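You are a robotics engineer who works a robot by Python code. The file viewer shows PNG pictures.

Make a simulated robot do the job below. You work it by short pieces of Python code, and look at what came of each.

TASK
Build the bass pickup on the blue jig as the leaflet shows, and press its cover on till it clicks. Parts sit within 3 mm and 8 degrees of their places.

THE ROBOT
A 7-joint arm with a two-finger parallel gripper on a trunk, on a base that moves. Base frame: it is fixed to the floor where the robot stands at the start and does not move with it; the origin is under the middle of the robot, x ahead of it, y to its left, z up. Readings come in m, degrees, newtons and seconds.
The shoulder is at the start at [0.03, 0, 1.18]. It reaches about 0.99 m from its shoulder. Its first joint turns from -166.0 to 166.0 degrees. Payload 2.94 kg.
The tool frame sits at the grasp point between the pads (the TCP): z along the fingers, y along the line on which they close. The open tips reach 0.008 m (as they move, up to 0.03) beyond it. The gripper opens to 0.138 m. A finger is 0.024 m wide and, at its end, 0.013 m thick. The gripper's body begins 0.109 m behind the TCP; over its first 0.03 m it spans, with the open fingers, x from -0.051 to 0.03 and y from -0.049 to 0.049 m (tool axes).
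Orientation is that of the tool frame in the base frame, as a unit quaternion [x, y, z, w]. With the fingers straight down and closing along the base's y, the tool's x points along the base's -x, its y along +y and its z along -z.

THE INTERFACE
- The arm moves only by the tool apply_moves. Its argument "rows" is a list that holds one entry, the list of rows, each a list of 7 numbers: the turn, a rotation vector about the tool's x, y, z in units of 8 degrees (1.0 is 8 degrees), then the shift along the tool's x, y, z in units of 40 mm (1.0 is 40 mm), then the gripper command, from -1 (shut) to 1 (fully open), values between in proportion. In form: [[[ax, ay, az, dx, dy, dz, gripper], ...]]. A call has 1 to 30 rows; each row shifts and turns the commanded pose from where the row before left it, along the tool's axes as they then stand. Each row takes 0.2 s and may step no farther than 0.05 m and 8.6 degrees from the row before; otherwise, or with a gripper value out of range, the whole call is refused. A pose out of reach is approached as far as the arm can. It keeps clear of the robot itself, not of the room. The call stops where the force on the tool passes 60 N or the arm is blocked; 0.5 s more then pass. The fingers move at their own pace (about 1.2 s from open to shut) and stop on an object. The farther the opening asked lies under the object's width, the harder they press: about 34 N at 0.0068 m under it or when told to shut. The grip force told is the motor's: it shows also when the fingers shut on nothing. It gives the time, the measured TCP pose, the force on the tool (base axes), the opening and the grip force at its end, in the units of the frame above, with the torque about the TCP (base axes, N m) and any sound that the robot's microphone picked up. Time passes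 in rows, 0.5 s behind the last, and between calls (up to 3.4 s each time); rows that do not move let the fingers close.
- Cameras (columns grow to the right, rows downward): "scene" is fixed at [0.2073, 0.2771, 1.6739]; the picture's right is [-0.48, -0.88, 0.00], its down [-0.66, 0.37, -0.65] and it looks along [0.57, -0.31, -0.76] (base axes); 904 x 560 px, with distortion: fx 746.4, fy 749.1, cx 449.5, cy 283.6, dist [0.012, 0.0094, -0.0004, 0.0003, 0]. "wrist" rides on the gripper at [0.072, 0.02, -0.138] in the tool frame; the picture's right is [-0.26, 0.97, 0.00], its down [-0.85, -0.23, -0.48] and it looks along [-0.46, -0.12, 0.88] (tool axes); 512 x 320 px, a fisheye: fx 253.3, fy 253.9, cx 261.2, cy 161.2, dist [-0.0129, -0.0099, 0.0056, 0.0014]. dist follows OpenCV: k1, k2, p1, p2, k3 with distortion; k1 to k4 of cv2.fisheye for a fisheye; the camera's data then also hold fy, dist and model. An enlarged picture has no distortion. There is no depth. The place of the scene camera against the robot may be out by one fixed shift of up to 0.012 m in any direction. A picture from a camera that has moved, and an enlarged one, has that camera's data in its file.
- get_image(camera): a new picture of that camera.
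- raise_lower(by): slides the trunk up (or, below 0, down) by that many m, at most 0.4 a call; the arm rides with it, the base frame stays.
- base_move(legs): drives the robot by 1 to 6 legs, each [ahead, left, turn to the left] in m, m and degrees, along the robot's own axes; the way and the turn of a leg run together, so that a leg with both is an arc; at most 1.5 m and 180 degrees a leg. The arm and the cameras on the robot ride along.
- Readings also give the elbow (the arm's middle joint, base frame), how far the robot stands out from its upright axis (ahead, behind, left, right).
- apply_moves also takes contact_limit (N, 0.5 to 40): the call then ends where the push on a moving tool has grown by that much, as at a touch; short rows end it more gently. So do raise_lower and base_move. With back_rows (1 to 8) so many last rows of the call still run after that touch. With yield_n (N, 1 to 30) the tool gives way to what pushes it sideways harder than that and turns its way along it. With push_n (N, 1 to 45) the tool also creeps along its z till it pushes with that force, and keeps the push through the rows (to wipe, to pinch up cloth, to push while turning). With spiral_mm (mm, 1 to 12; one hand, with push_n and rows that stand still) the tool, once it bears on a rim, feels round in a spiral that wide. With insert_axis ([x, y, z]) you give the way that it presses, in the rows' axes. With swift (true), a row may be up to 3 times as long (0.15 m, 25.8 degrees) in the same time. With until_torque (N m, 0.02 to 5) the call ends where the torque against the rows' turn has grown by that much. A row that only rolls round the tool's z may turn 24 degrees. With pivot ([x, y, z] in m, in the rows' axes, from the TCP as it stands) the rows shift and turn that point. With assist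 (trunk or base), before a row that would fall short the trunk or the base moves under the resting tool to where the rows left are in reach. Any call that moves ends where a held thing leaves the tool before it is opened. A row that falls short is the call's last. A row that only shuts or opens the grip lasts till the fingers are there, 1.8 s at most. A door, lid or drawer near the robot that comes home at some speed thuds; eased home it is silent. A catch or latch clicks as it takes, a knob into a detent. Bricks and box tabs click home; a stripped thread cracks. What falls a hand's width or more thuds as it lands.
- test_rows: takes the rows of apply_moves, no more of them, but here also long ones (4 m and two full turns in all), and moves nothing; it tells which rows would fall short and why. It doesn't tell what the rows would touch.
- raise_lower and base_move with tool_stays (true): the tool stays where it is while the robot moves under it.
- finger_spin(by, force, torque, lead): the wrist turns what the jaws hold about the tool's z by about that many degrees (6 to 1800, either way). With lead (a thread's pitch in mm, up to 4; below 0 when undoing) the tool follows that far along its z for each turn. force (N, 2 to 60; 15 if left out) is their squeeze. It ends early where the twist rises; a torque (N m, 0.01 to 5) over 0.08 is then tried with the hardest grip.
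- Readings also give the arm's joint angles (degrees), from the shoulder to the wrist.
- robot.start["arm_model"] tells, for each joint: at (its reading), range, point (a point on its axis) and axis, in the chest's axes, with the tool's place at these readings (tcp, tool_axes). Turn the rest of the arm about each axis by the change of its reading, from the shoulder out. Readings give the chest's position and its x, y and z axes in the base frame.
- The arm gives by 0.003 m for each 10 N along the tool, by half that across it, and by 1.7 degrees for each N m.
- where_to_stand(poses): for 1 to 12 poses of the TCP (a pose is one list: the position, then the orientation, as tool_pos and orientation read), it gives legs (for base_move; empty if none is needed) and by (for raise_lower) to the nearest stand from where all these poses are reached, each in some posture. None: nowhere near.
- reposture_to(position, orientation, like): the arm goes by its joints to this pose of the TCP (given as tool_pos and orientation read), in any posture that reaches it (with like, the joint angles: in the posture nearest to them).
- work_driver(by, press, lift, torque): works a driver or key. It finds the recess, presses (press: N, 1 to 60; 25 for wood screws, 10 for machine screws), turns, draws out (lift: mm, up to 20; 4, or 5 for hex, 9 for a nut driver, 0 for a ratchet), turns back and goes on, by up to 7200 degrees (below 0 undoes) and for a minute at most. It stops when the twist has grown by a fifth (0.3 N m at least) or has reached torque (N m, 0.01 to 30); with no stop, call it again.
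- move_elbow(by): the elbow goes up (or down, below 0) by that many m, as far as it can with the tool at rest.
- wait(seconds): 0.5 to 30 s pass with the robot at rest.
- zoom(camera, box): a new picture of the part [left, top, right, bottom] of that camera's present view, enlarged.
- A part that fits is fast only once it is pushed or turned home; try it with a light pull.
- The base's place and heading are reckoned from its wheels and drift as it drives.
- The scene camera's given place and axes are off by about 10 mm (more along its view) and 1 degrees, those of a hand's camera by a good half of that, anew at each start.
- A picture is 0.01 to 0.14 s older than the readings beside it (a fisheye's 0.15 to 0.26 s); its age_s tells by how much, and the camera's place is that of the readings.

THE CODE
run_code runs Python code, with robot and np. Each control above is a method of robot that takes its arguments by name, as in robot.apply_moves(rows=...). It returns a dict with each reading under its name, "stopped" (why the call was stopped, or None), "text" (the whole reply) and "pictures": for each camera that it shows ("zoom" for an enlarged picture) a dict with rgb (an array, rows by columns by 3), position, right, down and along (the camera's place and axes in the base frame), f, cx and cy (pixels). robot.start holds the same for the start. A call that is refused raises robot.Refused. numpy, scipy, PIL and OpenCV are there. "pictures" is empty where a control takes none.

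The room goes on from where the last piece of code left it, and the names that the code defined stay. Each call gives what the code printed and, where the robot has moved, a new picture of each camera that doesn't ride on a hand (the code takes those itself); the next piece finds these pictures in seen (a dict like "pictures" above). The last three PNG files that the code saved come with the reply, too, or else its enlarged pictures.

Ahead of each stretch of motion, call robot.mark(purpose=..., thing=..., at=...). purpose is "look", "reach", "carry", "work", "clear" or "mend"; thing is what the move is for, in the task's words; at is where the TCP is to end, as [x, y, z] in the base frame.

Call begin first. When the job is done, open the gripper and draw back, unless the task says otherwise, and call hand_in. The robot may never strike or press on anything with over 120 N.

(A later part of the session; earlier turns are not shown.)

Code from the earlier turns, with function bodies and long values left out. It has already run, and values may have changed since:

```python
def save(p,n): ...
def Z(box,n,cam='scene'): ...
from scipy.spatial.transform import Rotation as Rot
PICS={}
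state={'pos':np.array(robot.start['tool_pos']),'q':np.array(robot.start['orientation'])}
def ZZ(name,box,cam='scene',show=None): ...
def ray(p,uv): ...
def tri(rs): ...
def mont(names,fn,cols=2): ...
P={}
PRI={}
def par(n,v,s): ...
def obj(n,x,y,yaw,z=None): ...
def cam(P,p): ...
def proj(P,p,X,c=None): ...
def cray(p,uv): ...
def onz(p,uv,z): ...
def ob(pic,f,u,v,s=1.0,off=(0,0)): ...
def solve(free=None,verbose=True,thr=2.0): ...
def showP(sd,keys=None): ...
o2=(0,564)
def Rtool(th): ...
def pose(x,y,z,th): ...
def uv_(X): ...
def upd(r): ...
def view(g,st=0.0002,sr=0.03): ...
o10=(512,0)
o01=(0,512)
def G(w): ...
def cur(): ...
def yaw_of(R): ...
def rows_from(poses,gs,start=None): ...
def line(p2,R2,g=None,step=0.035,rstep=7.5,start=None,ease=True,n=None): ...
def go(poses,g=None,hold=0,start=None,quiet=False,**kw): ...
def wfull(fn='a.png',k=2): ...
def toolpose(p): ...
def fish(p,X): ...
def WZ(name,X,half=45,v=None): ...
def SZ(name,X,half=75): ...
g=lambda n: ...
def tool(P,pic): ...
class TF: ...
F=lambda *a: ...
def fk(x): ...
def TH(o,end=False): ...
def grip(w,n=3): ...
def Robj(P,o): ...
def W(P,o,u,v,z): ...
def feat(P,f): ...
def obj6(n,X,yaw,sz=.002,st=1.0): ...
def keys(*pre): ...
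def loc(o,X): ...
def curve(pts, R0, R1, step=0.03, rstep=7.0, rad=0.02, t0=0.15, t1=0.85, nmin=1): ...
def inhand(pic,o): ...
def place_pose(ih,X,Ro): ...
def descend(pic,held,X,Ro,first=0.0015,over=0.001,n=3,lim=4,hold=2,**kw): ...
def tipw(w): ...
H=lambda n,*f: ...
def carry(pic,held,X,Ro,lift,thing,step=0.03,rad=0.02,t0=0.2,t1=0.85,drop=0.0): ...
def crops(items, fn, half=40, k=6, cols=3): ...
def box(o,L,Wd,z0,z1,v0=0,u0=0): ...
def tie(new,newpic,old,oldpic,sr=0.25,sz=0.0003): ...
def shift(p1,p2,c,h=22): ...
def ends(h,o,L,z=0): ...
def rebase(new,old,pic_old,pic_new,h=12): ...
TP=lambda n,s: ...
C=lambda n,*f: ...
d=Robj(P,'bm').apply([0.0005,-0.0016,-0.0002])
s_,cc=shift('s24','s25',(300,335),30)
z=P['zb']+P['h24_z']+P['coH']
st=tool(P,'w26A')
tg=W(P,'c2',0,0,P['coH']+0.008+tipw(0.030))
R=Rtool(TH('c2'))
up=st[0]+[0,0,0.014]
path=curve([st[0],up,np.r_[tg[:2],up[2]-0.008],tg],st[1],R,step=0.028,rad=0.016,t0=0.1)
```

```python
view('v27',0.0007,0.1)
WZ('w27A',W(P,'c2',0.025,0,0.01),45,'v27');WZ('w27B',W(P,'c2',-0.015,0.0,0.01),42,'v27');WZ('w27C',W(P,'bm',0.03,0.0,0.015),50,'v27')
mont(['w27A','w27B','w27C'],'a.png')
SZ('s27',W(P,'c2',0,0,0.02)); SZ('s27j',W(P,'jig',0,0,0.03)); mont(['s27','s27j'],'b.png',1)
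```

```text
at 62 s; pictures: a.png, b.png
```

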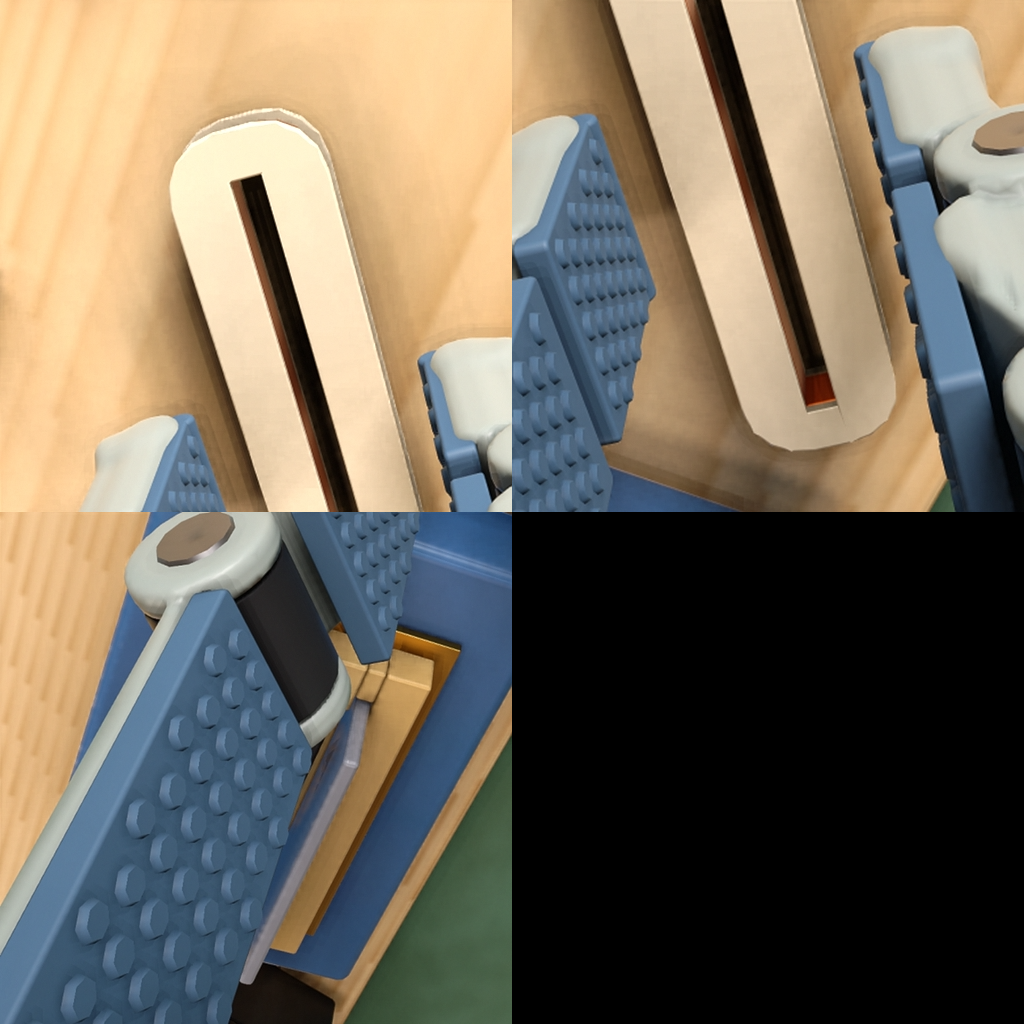

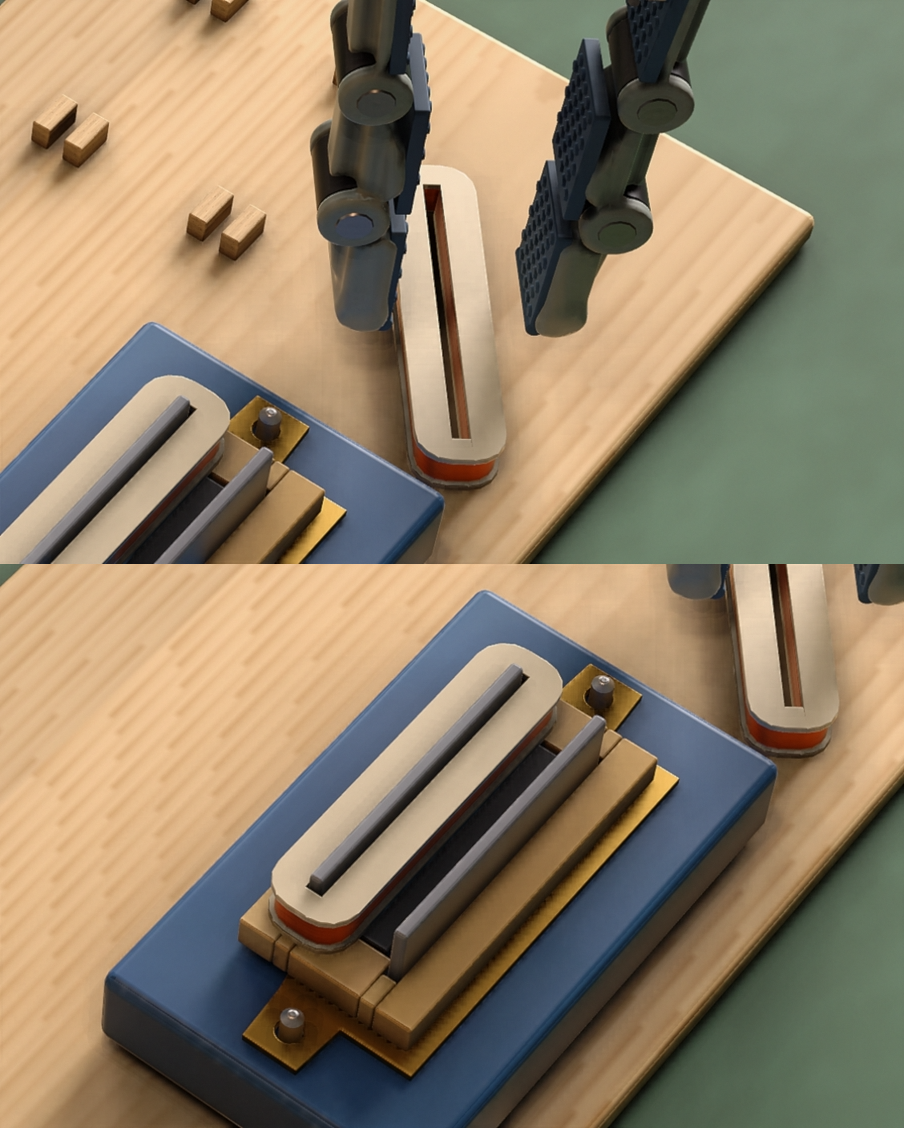

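```python
for c in [(400,375),(600,160),(411,505),(245,470),(675,214)]: print(c,shift('s21j','s27j',c,10))
ob('w27A',('c2',1,1),229,182,1.2);ob('w27A',('c2',1,-1),262,173,1.2);ob('w27B',('c2',-1,1),807,413,1.5,o10);ob('w27B',('c2',-1,-1),838,405,1.5,o10)
ob('w27B',F('w27A',1,-1,.0301,'tip30'),593,113,2,o10);ob('w27B',F('w27A',-1,-1,.0301,'tip30'),657,293,2,o10);ob('w27B',F('w27A',1,1,.0301,'tip30'),853,48,2,o10);ob('s27',F('w27A',-1,1,.0301,'tip30'),526,336,2);ob('s27',F('w27A',1,1,.0301,'tip30'),514,256,2)
ob('w27C',TP('T2',1),350,764,2,o01);ob('w27C',TP('T2',-1),247,983,2,o01);ob('w27C',H('bm','pl',1,-1),461,649,2,o01)
obj6('K1',W(P,'bm',0,0.0105,P['frH']),P['bm_a'],0.0005,0.1)
ob('s27j',C('K1',-1,1),306,884,1,o2);ob('s27j',C('K1',-1,-1),322,895,1,o2);ob('s27j',C('K1',1,-1),530,677,1,o2)
ob('w26A',C('K1',1,1),192,303,1.2);ob('w26A',C('K1',1,-1),220,295,1.2);ob('w26C',C('K1',-1,-1),785,352,2,o10)
obj6('T1b',W(P,'bm',0.001,0.011,0.0236),P['bm_a'],0.0005,0.01)
ob('s27j',TP('T1b',-1),316,878,1.5,o2);ob('s27j',TP('T1b',1),517,666,1.5,o2);ob('w26A',TP('T1b',1),205,311,2);ob('w26C',TP('T1b',-1),763,364,2.5,o10)
sd=solve(); showP(sd,keys('v27','c2','K1','T2','wc')+['zb','tip30','coH','csL','csW'])
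ends('K1','bm',P['csL']);ends('T1b','bm',P['blL']);ends('T2','bm',P['blL'])
for sx,sy in[(1,1),(1,-1),(-1,1),(-1,-1)]: print(loc('c2',TF('w27A',sx,sy,.0301,'tip30')(P))*1000)
st=tool(P,'w27A'); print(st[0],state['pos'])
```

```text
(400, 375) (array([-0.2656,  0.2277], dtype=float32), 0.8988941633272696)
(600, 160) (array([-0.1699, -0.0392], dtype=float32), 0.5780900455331061)
(411, 505) (array([-0.2584,  0.3242], dtype=float32), 0.9855352567628839)
(245, 470) (array([-0.2328,  0.0832], dtype=float32), 0.9920690384674503)
(675, 214) (array([0.0608, 0.0279], dtype=float32), 0.9945121844343784)
rms 0.9905087615373335
   w0B ('tab', -1, -1) [0.4 2. ]
   w0B ('tab', 1, -1) [0.6 3.2]
   w0B ('pl', -1, -1) [-0.9  1.8]
   w0B ('fr', 1, 1) [ 2.  -1.1]
   sC ('jigc', -1, -1) [-6. -0.]
   w1D ('bl2', -1, 0, 1) [-2.1  2.3]
   w1D ('bl1', -1, 0, 1) [-1.1  3.7]
   w2D ('bl1', -1, 0, 1) [-3.3 -0. ]
   w4A ('fr', 1, -1) [0.8 3.2]
   w20A ('@', 'bl', 'eb', 1, -1) [4.2 0.6]
wc_tx=-4.38(0.42)  wc_rx=0.00(0.06)  wc_ty=1.66(0.42)  wc_ry=-0.16(0.06)  wc_tz=5.07(0.99)  wc_rz=-0.34(0.08)  c2_x=688.61(0.41)  c2_y=-206.15(0.41)  c2_a=-30.54(0.11)  T2_x=638.82(0.38)  T2_y=-92.78(0.40)  T2_z=47.49(0.29)  T2_a=-68.24(0.22)  T2_p=-0.00(0.17)  T2_q=0.00(0.17)  v27_tx=0.74(0.42)  v27_rx=0.03(0.09)  v27_ty=0.70(0.41)  v27_ry=-0.03(0.09)  v27_tz=0.15(0.34)  v27_rz=-0.01(0.07)  K1_x=658.59(0.38)  K1_y=-85.30(0.39)  K1_z=33.84(0.28)  K1_a=-68.27(0.16)  K1_p=0.57(1.71)  K1_q=0.02(1.75)  zb=868.87(1.03)  tip30=29.48(0.87)  coH=10.69(0.22)  csL=75.41(0.12)  csW=4.14(0.05)
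[38.3082 10.1085  9.9875]
[-37.1041  10.1348  10.0299]
[37.0404 10.5435 23.5424]
[-36.1912  10.5312  23.5422]
[ 36.84   -11.0069  23.6533]
[-36.3915 -11.0122  23.6529]
[ 11.5573 -15.682   16.4812]
[11.5347 14.8912 16.5854]
[-12.5258 -15.6998  16.4688]
[-12.5484  14.8735  16.573 ]
[ 0.6879 -0.2063  0.9149] [ 0.6881 -0.2059  0.9155]
at 62 s; pictures: none, as the robot has not moved
```

```python
st=tool(P,'w27A'); R=Rtool(TH('c2'))
tg=W(P,'c2',0,0,P['coH']-0.0035+tipw(0.0206))
r=go(line(tg,R,start=st,n=3),start=st,hold=1)
r=grip(0.0165,3)
```

```text
t 62.9 stop: None pos [ 0.6904 -0.2054  0.9066] err mm [1.7935 0.7516 1.6487] rot err [ 0.11 -0.03  0.05] F [0.1, -0.4, -0.9] M [-0.01, 0.01, -0.02] w 0.0301 0.1
    ["joints allow a turn about the tool's z of: [360.0, -80.0]"]
t 63.9 None pos [0.6903, -0.2053, 0.907] [0.965, -0.263, 0.0, 0.001] F [-0.03, 0.09, 2.97] M [0.05, -0.01, 0.02] w 0.0192 10.9
at 64 s; pictures: scene
```

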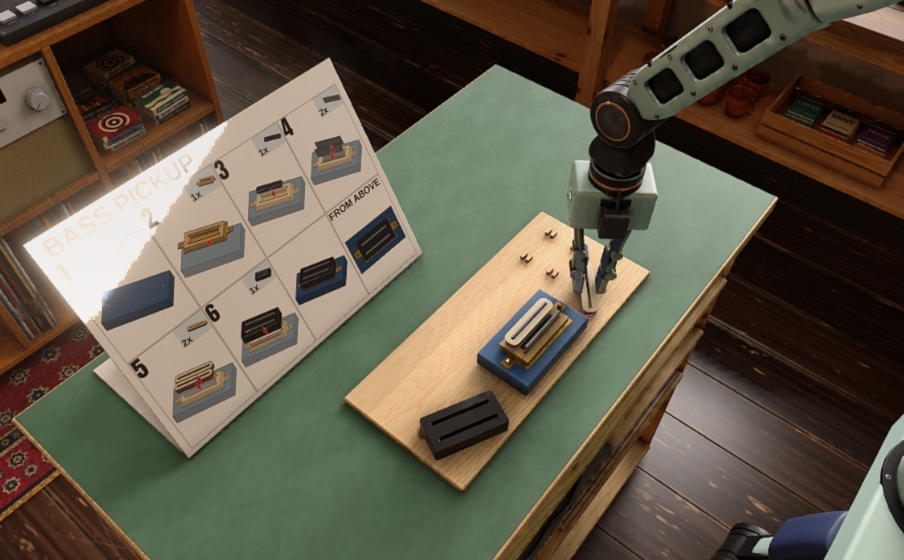

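```python
view('v28',0.0007,0.1)
WZ('w28A',W(P,'c2',0.025,0,0.01),45,'v28');WZ('w28B',W(P,'c2',-0.015,0.0,0.01),42,'v28')
mont(['w28A','w28B'],'a.png')
SZ('s28',W(P,'c2',0,0,0.02)); save(PICS['s28'],'b.png')
```

```text
at 64 s; pictures: a.png, b.png
```

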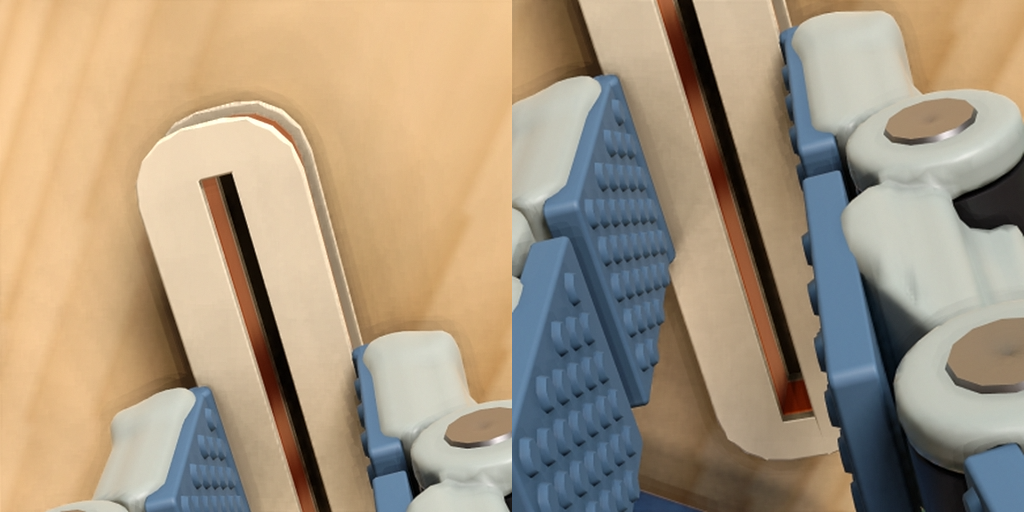

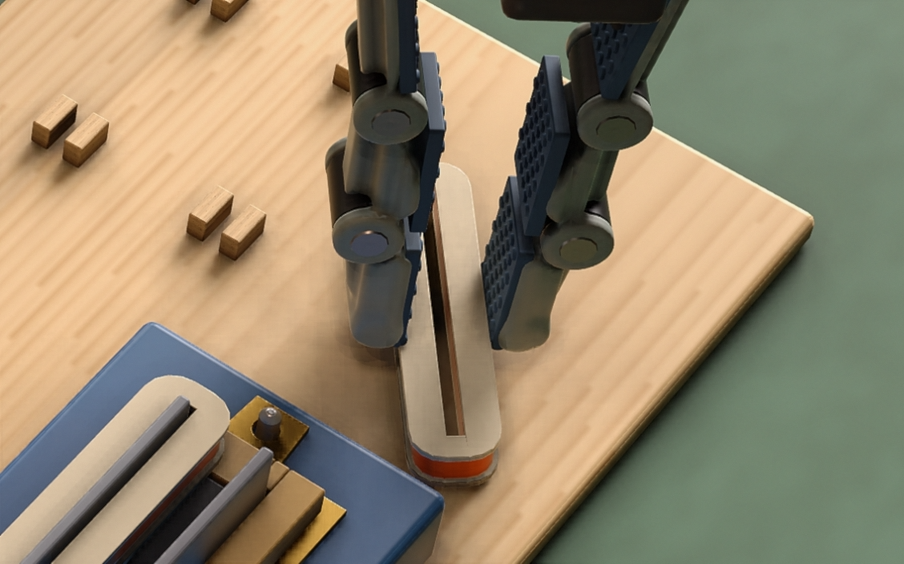

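```python
robot.mark(purpose='mend',thing='second coil',at=[float(x) for x in state['pos']-[0,0,0.003]])
r=grip(0.028,1)
p,R=cur()
r=go([(p+[-0.0004,-0.0003,-0.0028],R)],hold=2)
SZ('s29',W(P,'c2',0,0,0.02)); save(PICS['s29'],'b.png')
view('v29',0.0007,0.1)
WZ('w29A',W(P,'c2',0.025,0,0.01),45,'v29');WZ('w29B',W(P,'c2',-0.015,0.0,0.01),42,'v29')
mont(['w29A','w29B'],'a.png')
```

```text
t 65.3 None pos [0.6902, -0.2059, 0.9101] [0.965, -0.263, 0.001, 0.0] F [-0.18, -0.34, 1.44] M [0.03, -0.02, -0.02] w 0.028 0.0
t 66.0 stop: None pos [ 0.6901 -0.2045  0.9089] err mm [0.3 1.7 1.6] rot err [ 0.3  -0.2  -0.11] F [-0.1, 1.5, 10.7] M [0.21, 0.0, -0.02] w 0.028 0.5
    ['mean force: [-0.32, 1.96, 10.29]', "joints allow a turn about the tool's z of: [360.0, -80.0]"]
at 66 s; pictures: scene, b.png, a.png
```

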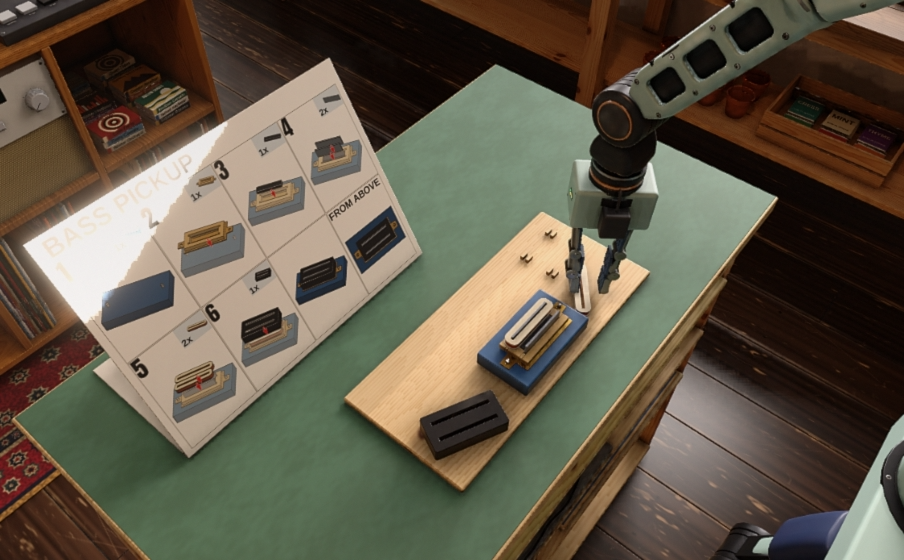

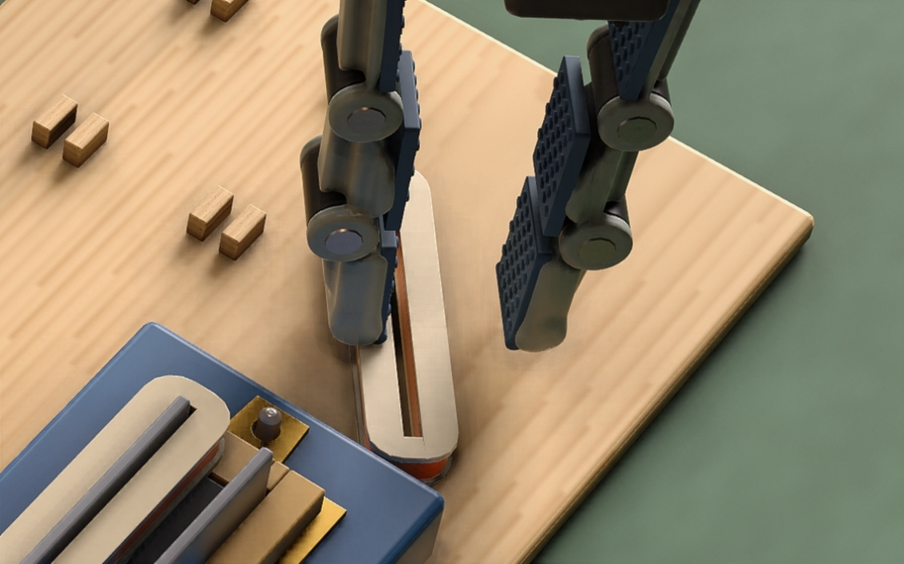

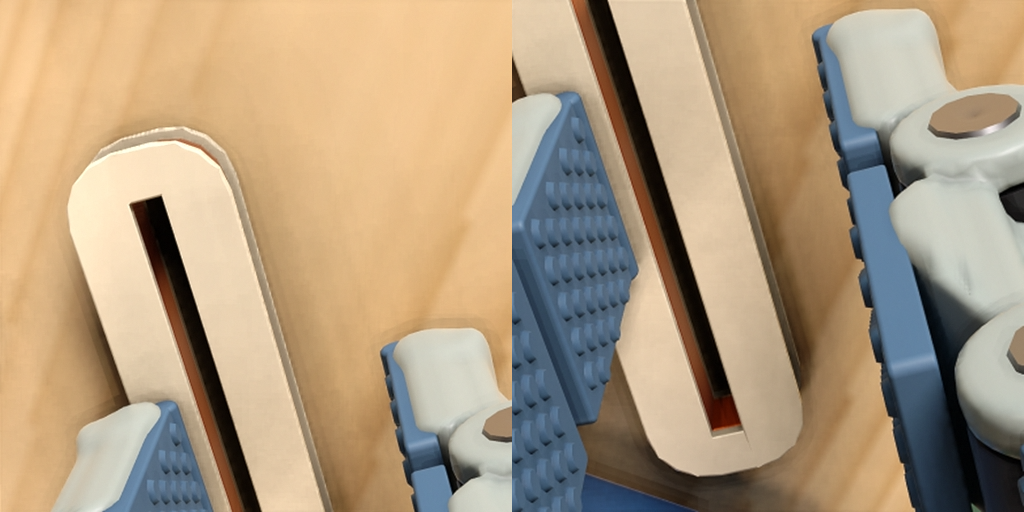

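```python
obj6('h29',W(P,'c2',0,0.008,0),P['c2_a'],0.0005,2)
ob('w29A',C('h29',1,1),129,203,1.2);ob('w29A',C('h29',1,-1),162,194,1.2);ob('w29B',C('h29',-1,1),712,438,1.5,o10);ob('w29B',C('h29',-1,-1),745,430,1.5,o10)
ob('s29',C('h29',-1,1),405,436);ob('s29',C('h29',-1,-1),424,436)
ob('s29',F('w29A',-1,1,.028,'tip30'),507,350,2);ob('s29',F('w29A',1,1,.028,'tip30'),495,270,2)
sd=solve(keys('h29','v29'),verbose=False); showP(sd,keys('h29','v29'))
ends('h29','c2',P['csL']); print(loc('jig',W(P,'h29',-0.0442,0,0))*1000, loc('jig',W(P,'h29',-0.041,0.008,0))*1000)
for sx,sy in[(1,1),(1,-1),(-1,1),(-1,-1)]: print(loc('h29',TF('w29A',sx,sy,.028,'tip30')(P))*1000)
st=tool(P,'w29A'); print(st[0],state['pos'])
# the commanded pose lies about 3 mm under the loaded one
R=Rtool(TH('h29')); tg=W(P,'h29',0,0,0); tg[2]=st[0][2]+0.009
path=[(st[0]+[0,0,0.007],st[1]),((st[0]+tg)/2+[0,0,0.0045],R),(tg,R)]
r=go(path,[G(0.028),G(0.030),G(0.032)],start=st,hold=3)
```

```text
v29_tx=-0.21(0.36)  v29_rx=-0.01(0.10)  v29_ty=-0.19(0.38)  v29_ry=0.01(0.10)  v29_tz=-0.41(0.52)  v29_rz=0.02(0.10)  h29_x=693.72(0.41)  h29_y=-196.76(0.52)  h29_z=0.18(0.44)  h29_a=-30.58(0.20)  h29_p=7.52(11.86)  h29_q=2.66(31.93)
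[37.3412 10.6568 -0.102 ]
[-38.069   10.7168   0.4652]
[ 82.2554 -25.0662   0.514 ] [ 79.8947 -16.7796   0.5112]
[ 12.2902 -23.1809  10.9248]
[12.2783  5.2921 11.0784]
[-11.7918 -23.1896  10.6896]
[-11.8037   5.2834  10.8432]
[ 0.6893 -0.2048  0.9094] [ 0.6901 -0.2045  0.9089]
t 67.3 stop: None pos [ 0.6931 -0.1988  0.9132] err mm [-0.6228 -2.038  -5.1823] rot err [-0.66  0.18  0.09] F [-0.4, -0.3, 0.6] M [0.04, 0.02, 0.0] w 0.0319 0.0
    ['mean force: [-0.05, -0.07, -0.04]', "joints allow a turn about the tool's z of: [360.0, -80.0]"]
at 67 s; pictures: scene
```

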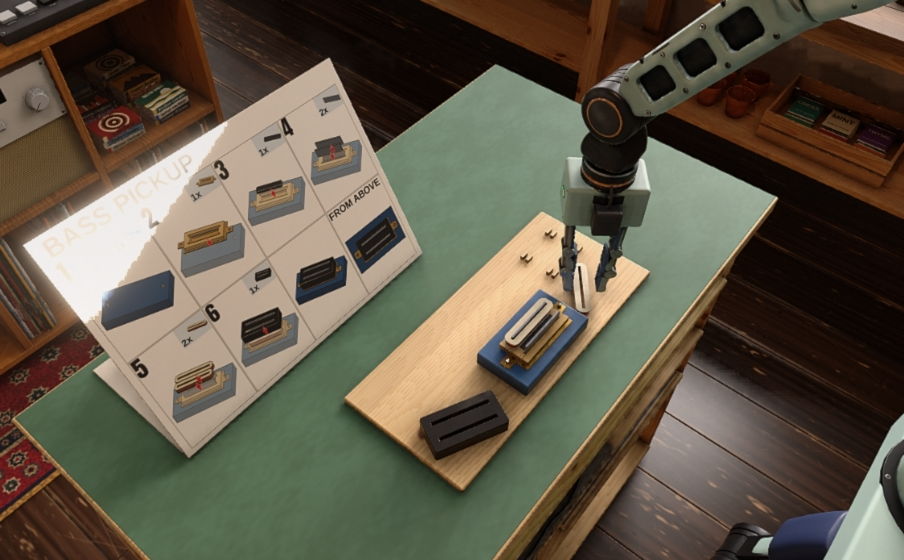

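```python
view('v30',0.0007,0.1)
WZ('w30A',W(P,'h29',0.025,0,0.01),45,'v30');WZ('w30B',W(P,'h29',-0.015,0.0,0.01),42,'v30')
mont(['w30A','w30B'],'a.png')
SZ('s30',W(P,'c2',0,0,0.02)); save(PICS['s30'],'b.png')
```

```text
at 67 s; pictures: a.png, b.png
```

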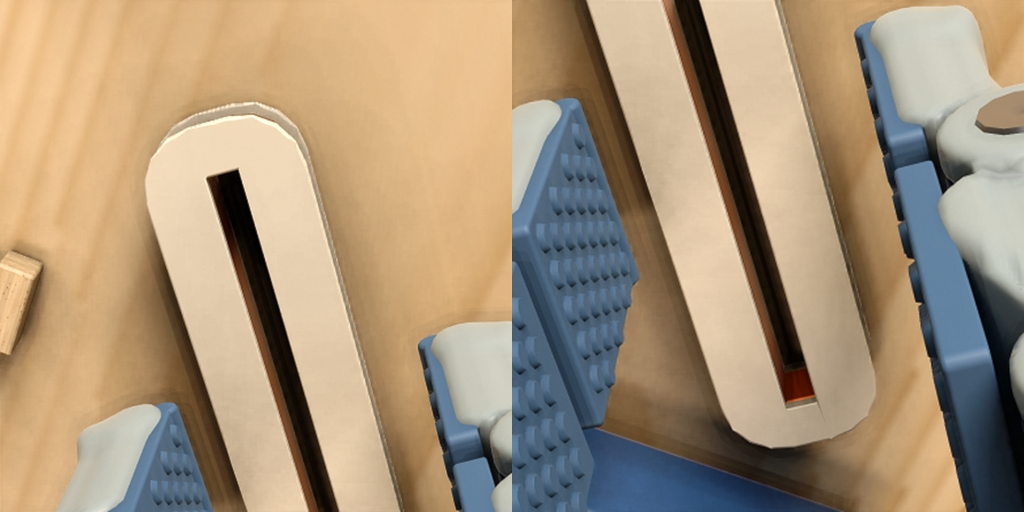

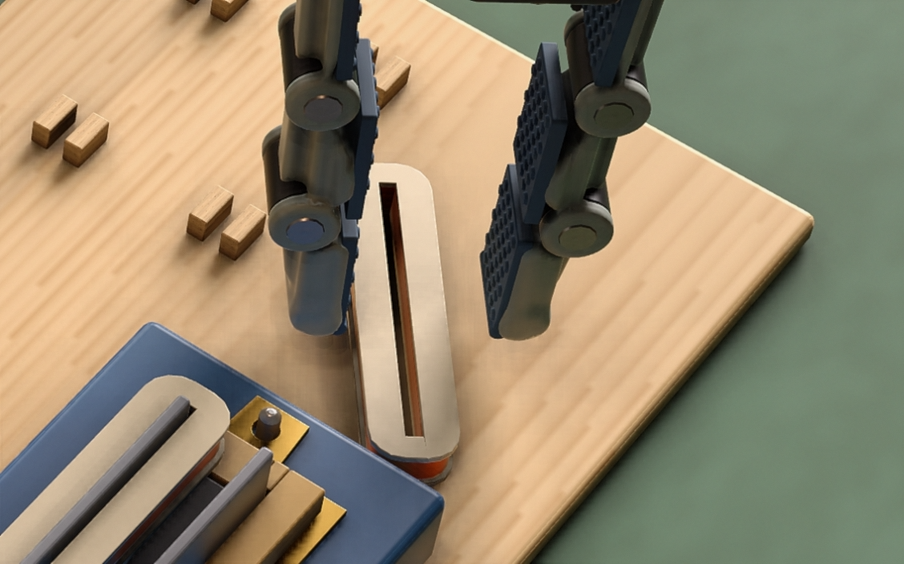

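```python
obj6('h30',W(P,'h29',0,0,0),P['h29_a'],1e-5,0.001); PRI['h30_z']=(0,1e-5);P['h30_z']=0
ob('w30A',C('h30',1,1),205,178,1.2);ob('w30A',C('h30',1,-1),239,169,1.2);ob('w30B',C('h30',-1,1),786,409,1.5,o10);ob('w30B',C('h30',-1,-1),818,402,1.5,o10)
ob('s30',C('h30',-1,1),406,436);ob('s30',C('h30',-1,-1),425,436);ob('s30',C('h30',1,1),378,183);ob('s30',C('h30',1,-1),396,183)
ob('s30',F('w30A',-1,1,.0319,'tip30'),491,339,2);ob('s30',F('w30A',1,1,.0319,'tip30'),479,259,2)
sd=solve(keys('h30','v30'),verbose=False); showP(sd,keys('h30','v30'))
for sx,sy in[(1,1),(1,-1),(-1,1),(-1,-1)]: print(loc('h30',TF('w30A',sx,sy,.0319,'tip30')(P))*1000)
st=tool(P,'w30A'); print(st[0],state['pos'])
R=Rtool(TH('h30')); tg=W(P,'h30',0,0,P['coH']-0.0045+tipw(0.0206))
robot.mark(purpose='reach',thing='second coil',at=[float(x) for x in tg])
r=go(line(tg,R,start=st,n=3),start=st,hold=2,contact_limit=4)
```

```text
v30_tx=-0.79(0.32)  v30_rx=-0.04(0.10)  v30_ty=-0.99(0.32)  v30_ry=0.06(0.10)  v30_tz=0.04(0.31)  v30_rz=0.06(0.10)  h30_x=693.91(0.13)  h30_y=-197.21(0.13)  h30_z=-0.00(0.01)  h30_a=-30.55(0.13)  h30_p=0.00(0.02)  h30_q=-0.00(0.02)
[ 11.95   -18.3306  14.8108]
[11.9333 14.0407 14.4349]
[-12.1331 -18.3432  14.7923]
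[-12.1498  14.028   14.4164]
[ 0.6929 -0.1987  0.913 ] [ 0.6931 -0.1988  0.9132]
t 68.5 stop: None pos [ 0.6959 -0.1965  0.9036] err mm [ 1.9932  0.7118 -0.3513] rot err [-0.11  0.03  0.17] F [0.2, -0.5, 0.3] M [0.02, 0.01, -0.01] w 0.0319 0.1
    ['mean force: [-0.06, 0.14, 0.29]', "joints allow a turn about the tool's z of: [360.0, -80.0]"]
at 69 s; pictures: scene
```

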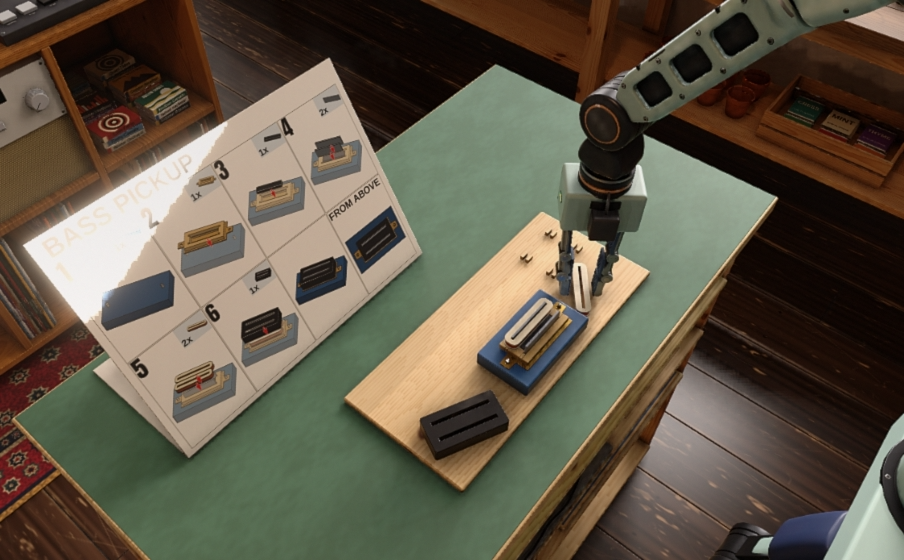

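```python
r=grip(0.0165,3)
view('v31',0.0007,0.1)
WZ('w31A',W(P,'h30',0.025,0,0.01),45,'v31');WZ('w31B',W(P,'h30',-0.015,0.0,0.01),42,'v31')
mont(['w31A','w31B'],'a.png')
SZ('s31',W(P,'c2',0,0,0.02)); save(PICS['s31'],'b.png')
```

```text
t 69.9 None pos [0.696, -0.1966, 0.9037] [0.965, -0.262, 0.0, 0.001] F [-0.23, 0.16, -0.02] M [-0.01, 0.0, -0.01] w 0.0209 15.9
at 70 s; pictures: scene, a.png, b.png
```

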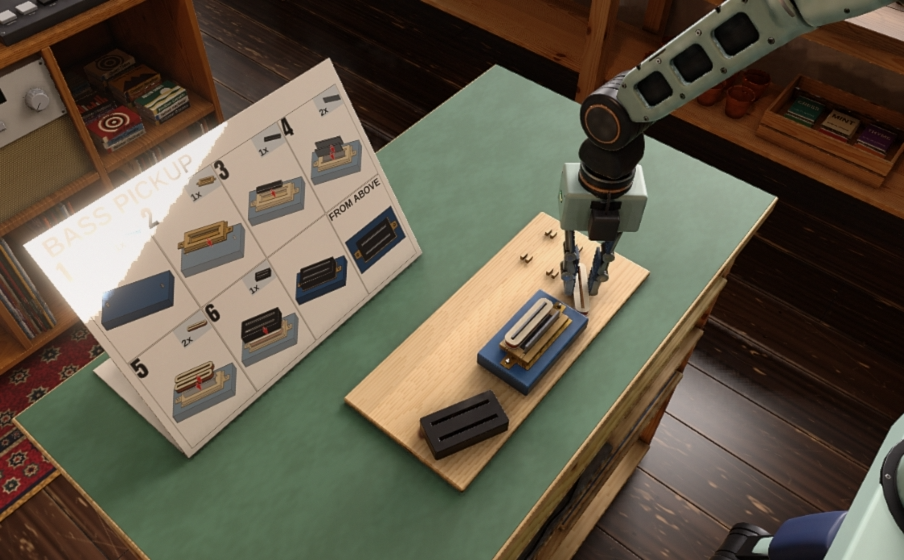

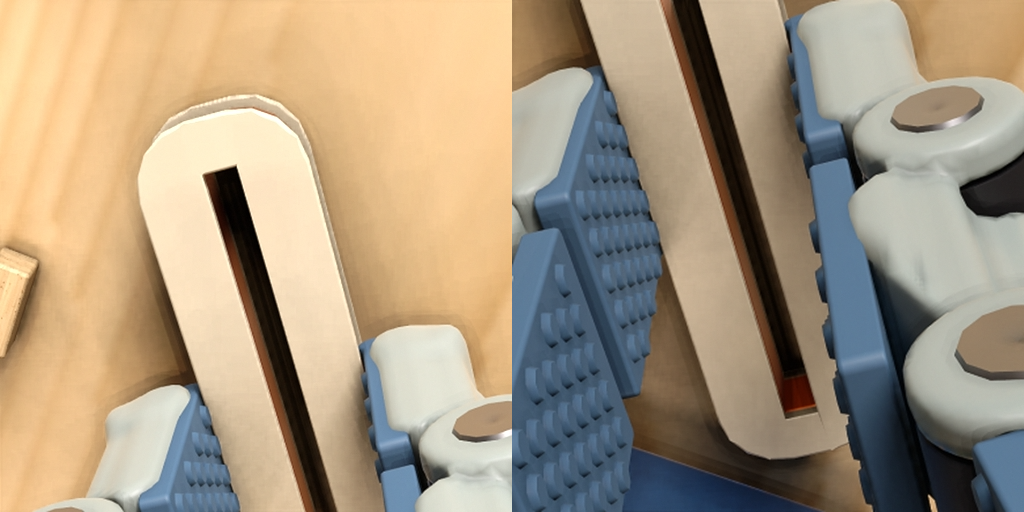

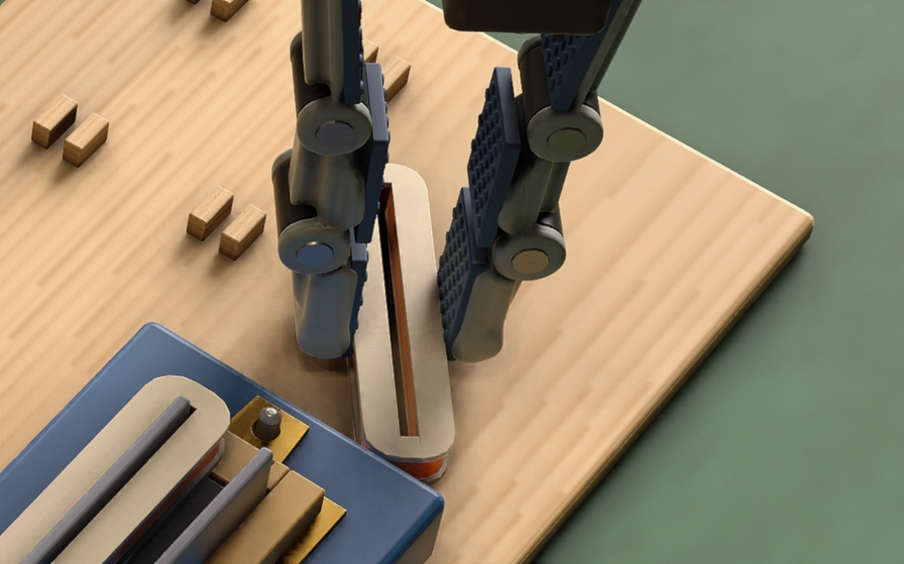

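```python
obj6('h31',W(P,'h30',0,0,0),P['h30_a'],0.0003,0.3)
ob('w31A',C('h31',1,1),202,174,1.2);ob('w31A',C('h31',1,-1),237,165,1.2);ob('w31B',C('h31',-1,1),786,420,1.5,o10);ob('w31B',C('h31',-1,-1),819,412,1.5,o10)
ob('s31',C('h31',-1,1),401,436);ob('s31',C('h31',-1,-1),420,436);ob('s31',C('h31',1,-1),392,183)
sd=solve(keys('h31','v31'),verbose=False); showP(sd,keys('h31','v31'))
st=tool(P,'w31A'); print(st[0],state['pos']);ih=inhand('w31A','h31'); print(ih[0]*1000,ih[1].as_rotvec(degrees=True))
r=carry('w31A','h31',W(P,'T2',0,0,0.0038),Robj(P,'bm'),0.064,'second coil',drop=0.009,rad=0.016,t0=0.25,t1=0.88)
```

```text
v31_tx=-0.45(0.33)  v31_rx=-0.01(0.09)  v31_ty=0.09(0.34)  v31_ry=0.00(0.09)  v31_tz=-0.64(0.49)  v31_rz=-0.00(0.09)  h31_x=694.42(0.23)  h31_y=-196.32(0.23)  h31_z=0.05(0.27)  h31_a=-30.58(0.13)  h31_p=1.42(3.71)  h31_q=-0.01(5.22)
[ 0.6943 -0.1959  0.9046] [ 0.696  -0.1966  0.9037]
[ 0.3156  0.1828 35.6344] [-179.884    -0.1862   -0.084 ]
[[0.0, 0.0, 11.0], [0.0, 0.0, 25.0], [0.0, 0.0, 42.0], [-2.0, 4.0, 60.0], [-11.0, 21.0, 64.0], [-21.0, 40.0, 64.0], [-31.0, 58.0, 64.0], [-40.0, 75.0, 64.0], [-48.0, 90.0, 64.0], [-54.0, 102.0, 61.0], [-55.0, 104.0, 51.0]]
t 72.8 stop: None pos [ 0.6398 -0.0925  0.9539] err mm [ 0.8729 -0.1412 -1.8877] rot err [ 0.28 -0.22 -0.27] F [-0.4, -0.3, -0.7] M [0.02, -0.07, 0.02] w 0.0209 16.4
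    ['mean force: [0.25, -0.21, -0.71]', "joints allow a turn about the tool's z of: [310.0, -130.0]"]
at 73 s; pictures: scene
```

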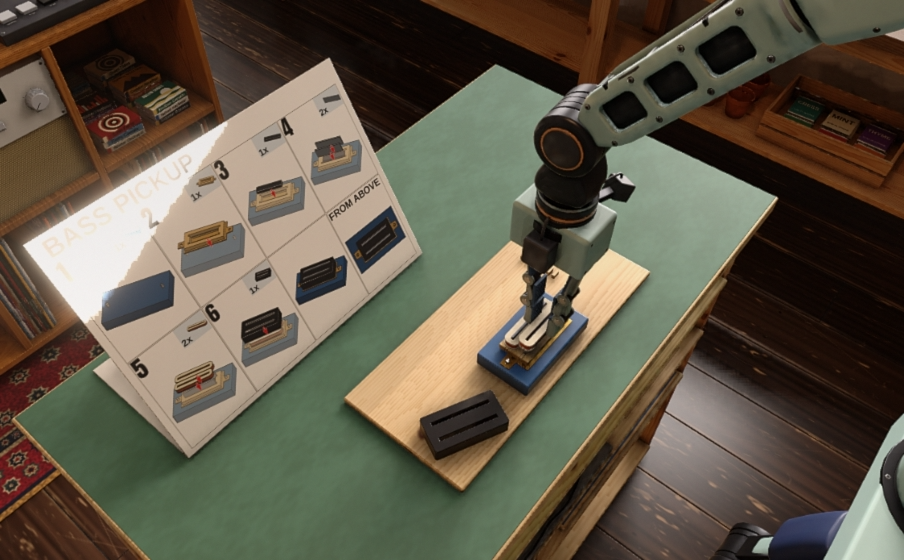

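```python
view('v32',0.0007,0.1)
WZ('w32A',W(P,'bm',0.038,-0.003,0.018),50,'v32');WZ('w32B',W(P,'bm',0.033,-0.011,0.035),30,'v32');WZ('w32C',W(P,'bm',-0.025,-0.011,0.035),35,'v32')
mont(['w32A','w32B','w32C'],'a.png')
SZ('s32',W(P,'jig',0,0,0.04)); save(PICS['s32'],'b.png')
```

```text
at 73 s; pictures: a.png, b.png
```

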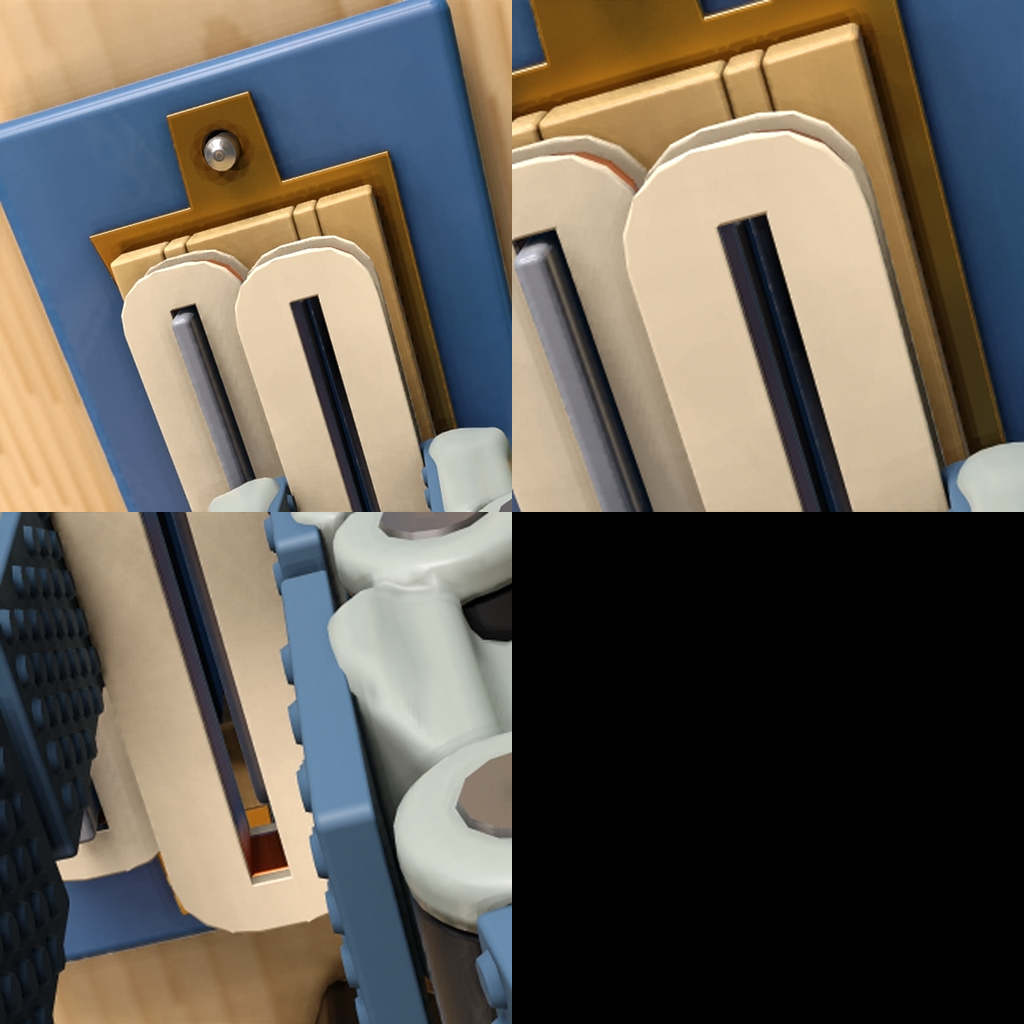

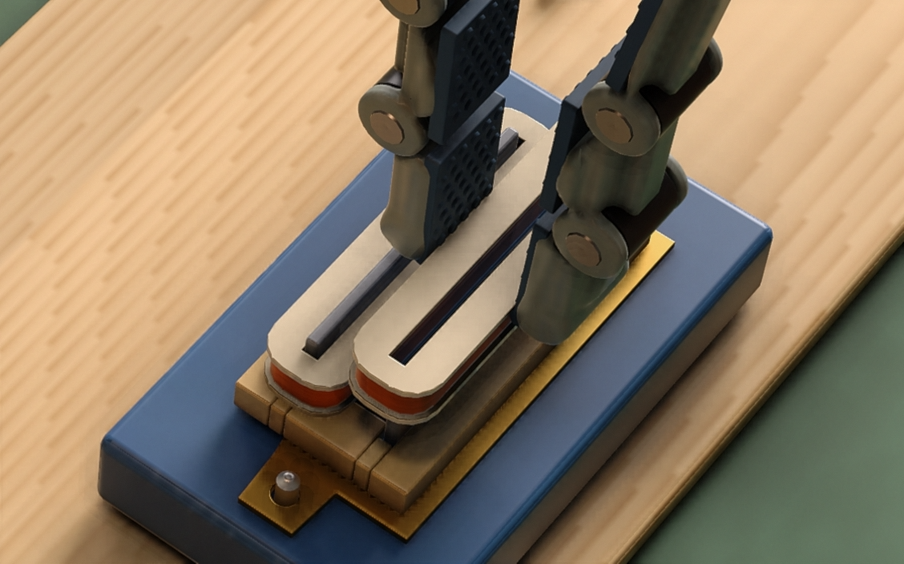

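```python
obj6('h32',W(P,'T2',0,0,0.003),P['bm_a'])
for f,u,v in [(('tab',1,1),166,115),(('tab',1,-1),248,91),(('pl',1,1),89,235),(('pl',1,-1),387,152)]: ob('w32A',H('bm',*f),u,v,1.5)
ob('w32A',('pin',1),219,153,1.5);ob('w32A',TP('T1b',1),183,319,2);ob('w32A',C('K1',1,1),169,311,1.5);ob('w32A',C('K1',1,-1),196,303,1.5);ob('w32C',C('K1',-1,-1),109,832,2,o01)
ob('w32B',C('h32',1,1),716,225,2,o10);ob('w32B',C('h32',1,-1),766,212,2,o10);ob('w32C',C('h32',-1,1),253,886,2,o01);ob('w32C',C('h32',-1,-1),291,877,2,o01)
ob('s32',C('h32',-1,1),389,355);ob('s32',C('h32',-1,-1),405,366)
sd=solve(keys('h32','v32'),verbose=False);tie('h32','w32A','h31','w31A',0.5,0.0005);sd=solve(keys('h32','v32')); showP(sd,keys('h32','v32'))
ends('h32','T2',P['csL'])
st=tool(P,'w32A'); print(st[0],state['pos']);ih=inhand('w32A','h32'); print(ih[0]*1000,ih[1].as_rotvec(degrees=True))
mb=box('h32',P['csL'],P['csW'],0,P['coH'])+box('T2',P['blL'],.0031,0,0)
crops([('w32B',(240,235),mb),('w32C',(260,320),mb),('s32',(395,390),mb),('w32B',(240,235),[]),('w32C',(260,320),[]),('s32',(395,390),[])],'a.png',half=64,k=4,cols=3)
```

```text
predicted [ 0.6392 -0.0925  0.9189] [-68.3847   0.0617   0.1855]
rms 0.9757919987475595
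   w0B ('tab', -1, -1) [0.4 2. ]
   w0B ('tab', 1, -1) [0.6 3.2]
   w0B ('pl', -1, -1) [-0.9  1.8]
   w0B ('fr', 1, 1) [ 2.  -1.1]
   sC ('jigc', -1, -1) [-6. -0.]
   w1D ('bl2', -1, 0, 1) [-2.1  2.3]
   w1D ('bl1', -1, 0, 1) [-1.1  3.7]
   w2D ('bl1', -1, 0, 1) [-3.3 -0. ]
   w4A ('fr', 1, -1) [0.8 3.2]
   w20A ('@', 'bl', 'eb', 1, -1) [4.2 0.6]
v32_tx=-0.50(0.32)  v32_rx=-0.03(0.09)  v32_ty=-0.06(0.29)  v32_ry=0.04(0.09)  v32_tz=-0.51(0.38)  v32_rz=0.04(0.07)  h32_x=639.34(0.15)  h32_y=-92.51(0.17)  h32_z=50.21(0.27)  h32_a=-68.36(0.14)  h32_p=2.94(7.02)  h32_q=3.50(8.68)
[37.6456  0.4993  2.6071]
[-37.7662   0.6588   2.829 ]
[ 0.6393 -0.0921  0.9545] [ 0.6398 -0.0925  0.9539]
[ 0.3792  0.1058 35.4448] [-179.8687   -0.1569   -0.2476]
at 73 s; pictures: a.png
```

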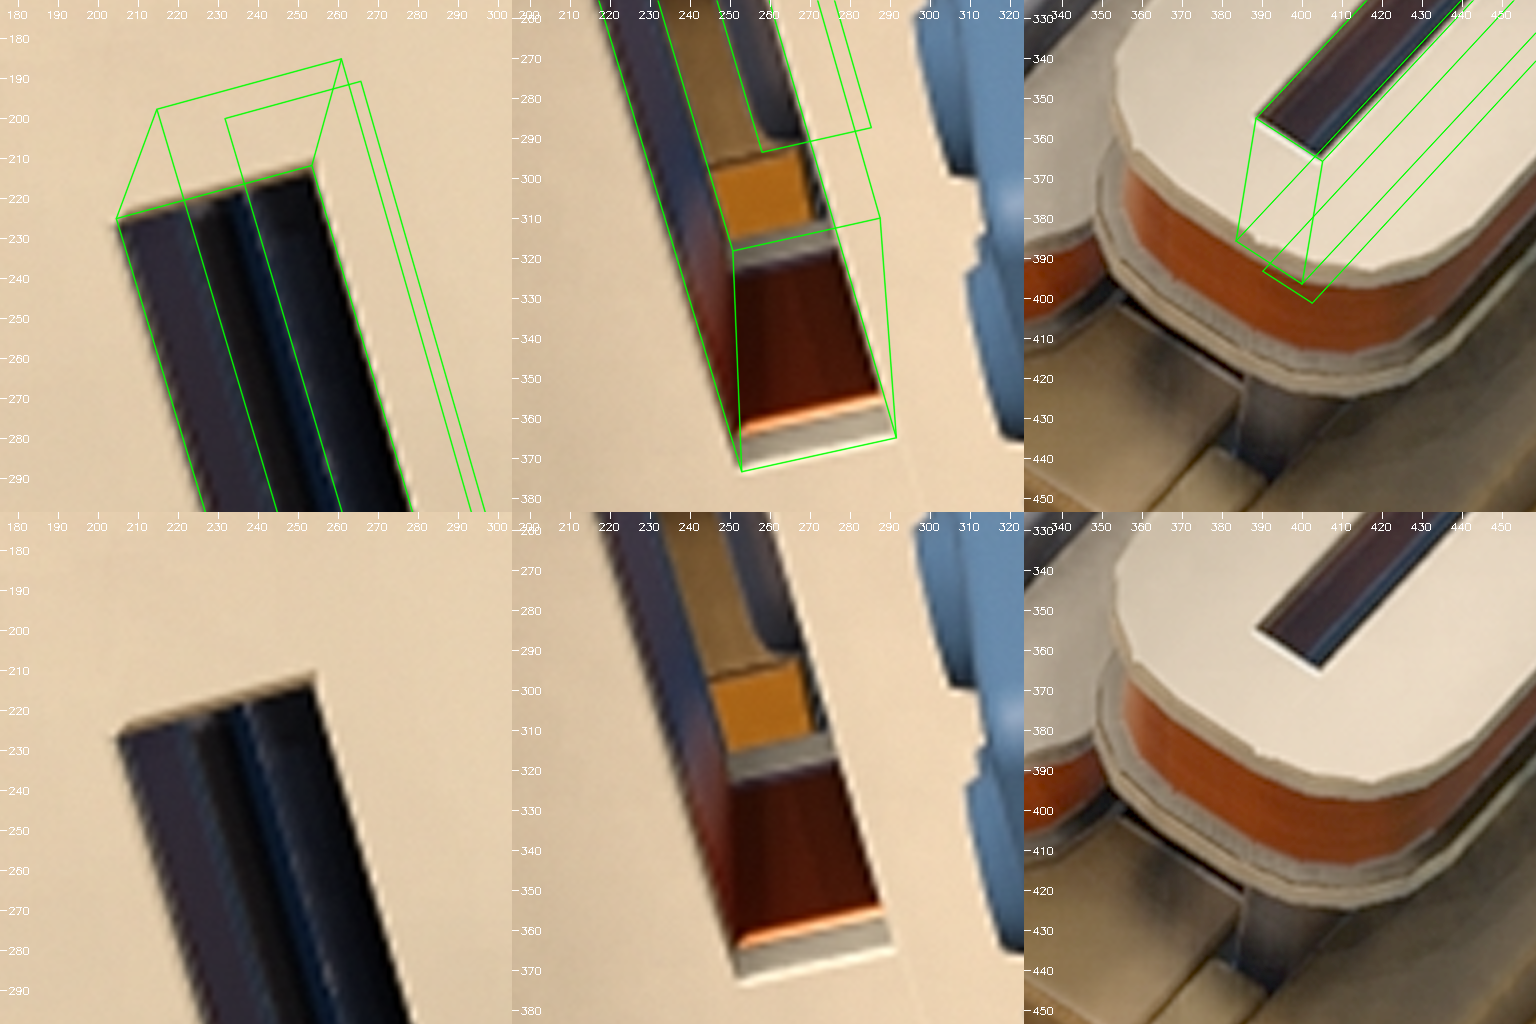

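```python
st=tool(P,'w32A'); ih=inhand('w32A','h32'); Ro=Robj(P,'T2')*Rot.from_euler('yx',[0.1,0.1],degrees=True)
way=[(0,-0.0003,0.0024),(0,-0.0003,0.0012),(0,-0.0003,-0.0005),(0,-0.0003,-0.0025),(0,-0.0004,-0.0047)]
path=[place_pose(ih,W(P,'T2',*w_),Ro) for w_ in way]
r=go(path,start=st,hold=3,contact_limit=3)
```

```text
t 74.6 stop: None pos [ 0.6399 -0.0932  0.948 ] err mm [ 1.4895 -0.7062  0.9016] rot err [ 0.26 -0.14 -0.25] F [0.0, -0.8, -0.4] M [-0.03, -0.01, -0.02] w 0.0209 16.1
    ['mean force: [0.1, 0.4, -0.24]', "joints allow a turn about the tool's z of: [310.0, -130.0]"]
at 75 s; pictures: scene
```

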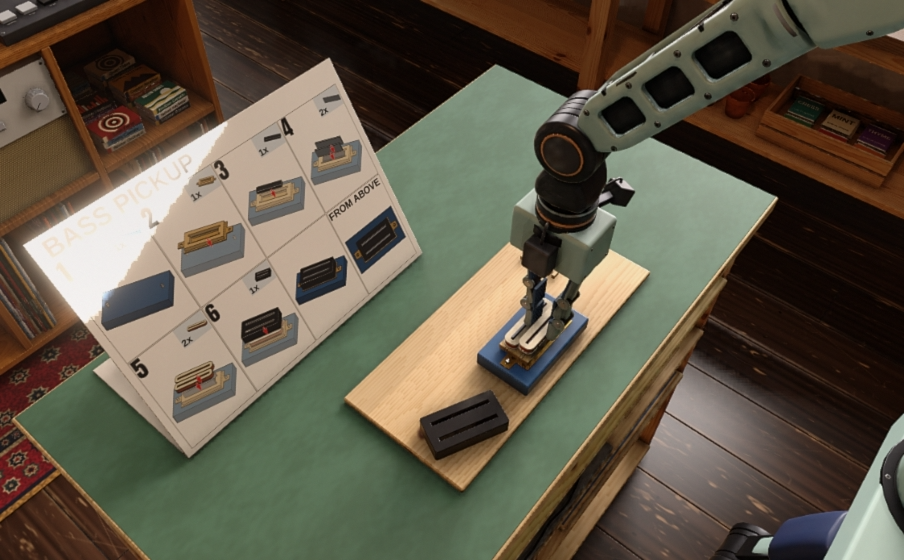

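```python
view('v33',0.0007,0.1)
WZ('w33A',W(P,'bm',0.038,-0.003,0.018),50,'v33');WZ('w33B',W(P,'bm',0.033,-0.011,0.028),30,'v33');WZ('w33C',W(P,'bm',-0.025,-0.011,0.028),35,'v33')
mont(['w33A','w33B','w33C'],'a.png')
SZ('s33',W(P,'jig',0,0,0.04)); save(PICS['s33'],'b.png')
```

```text
at 75 s; pictures: a.png, b.png
```

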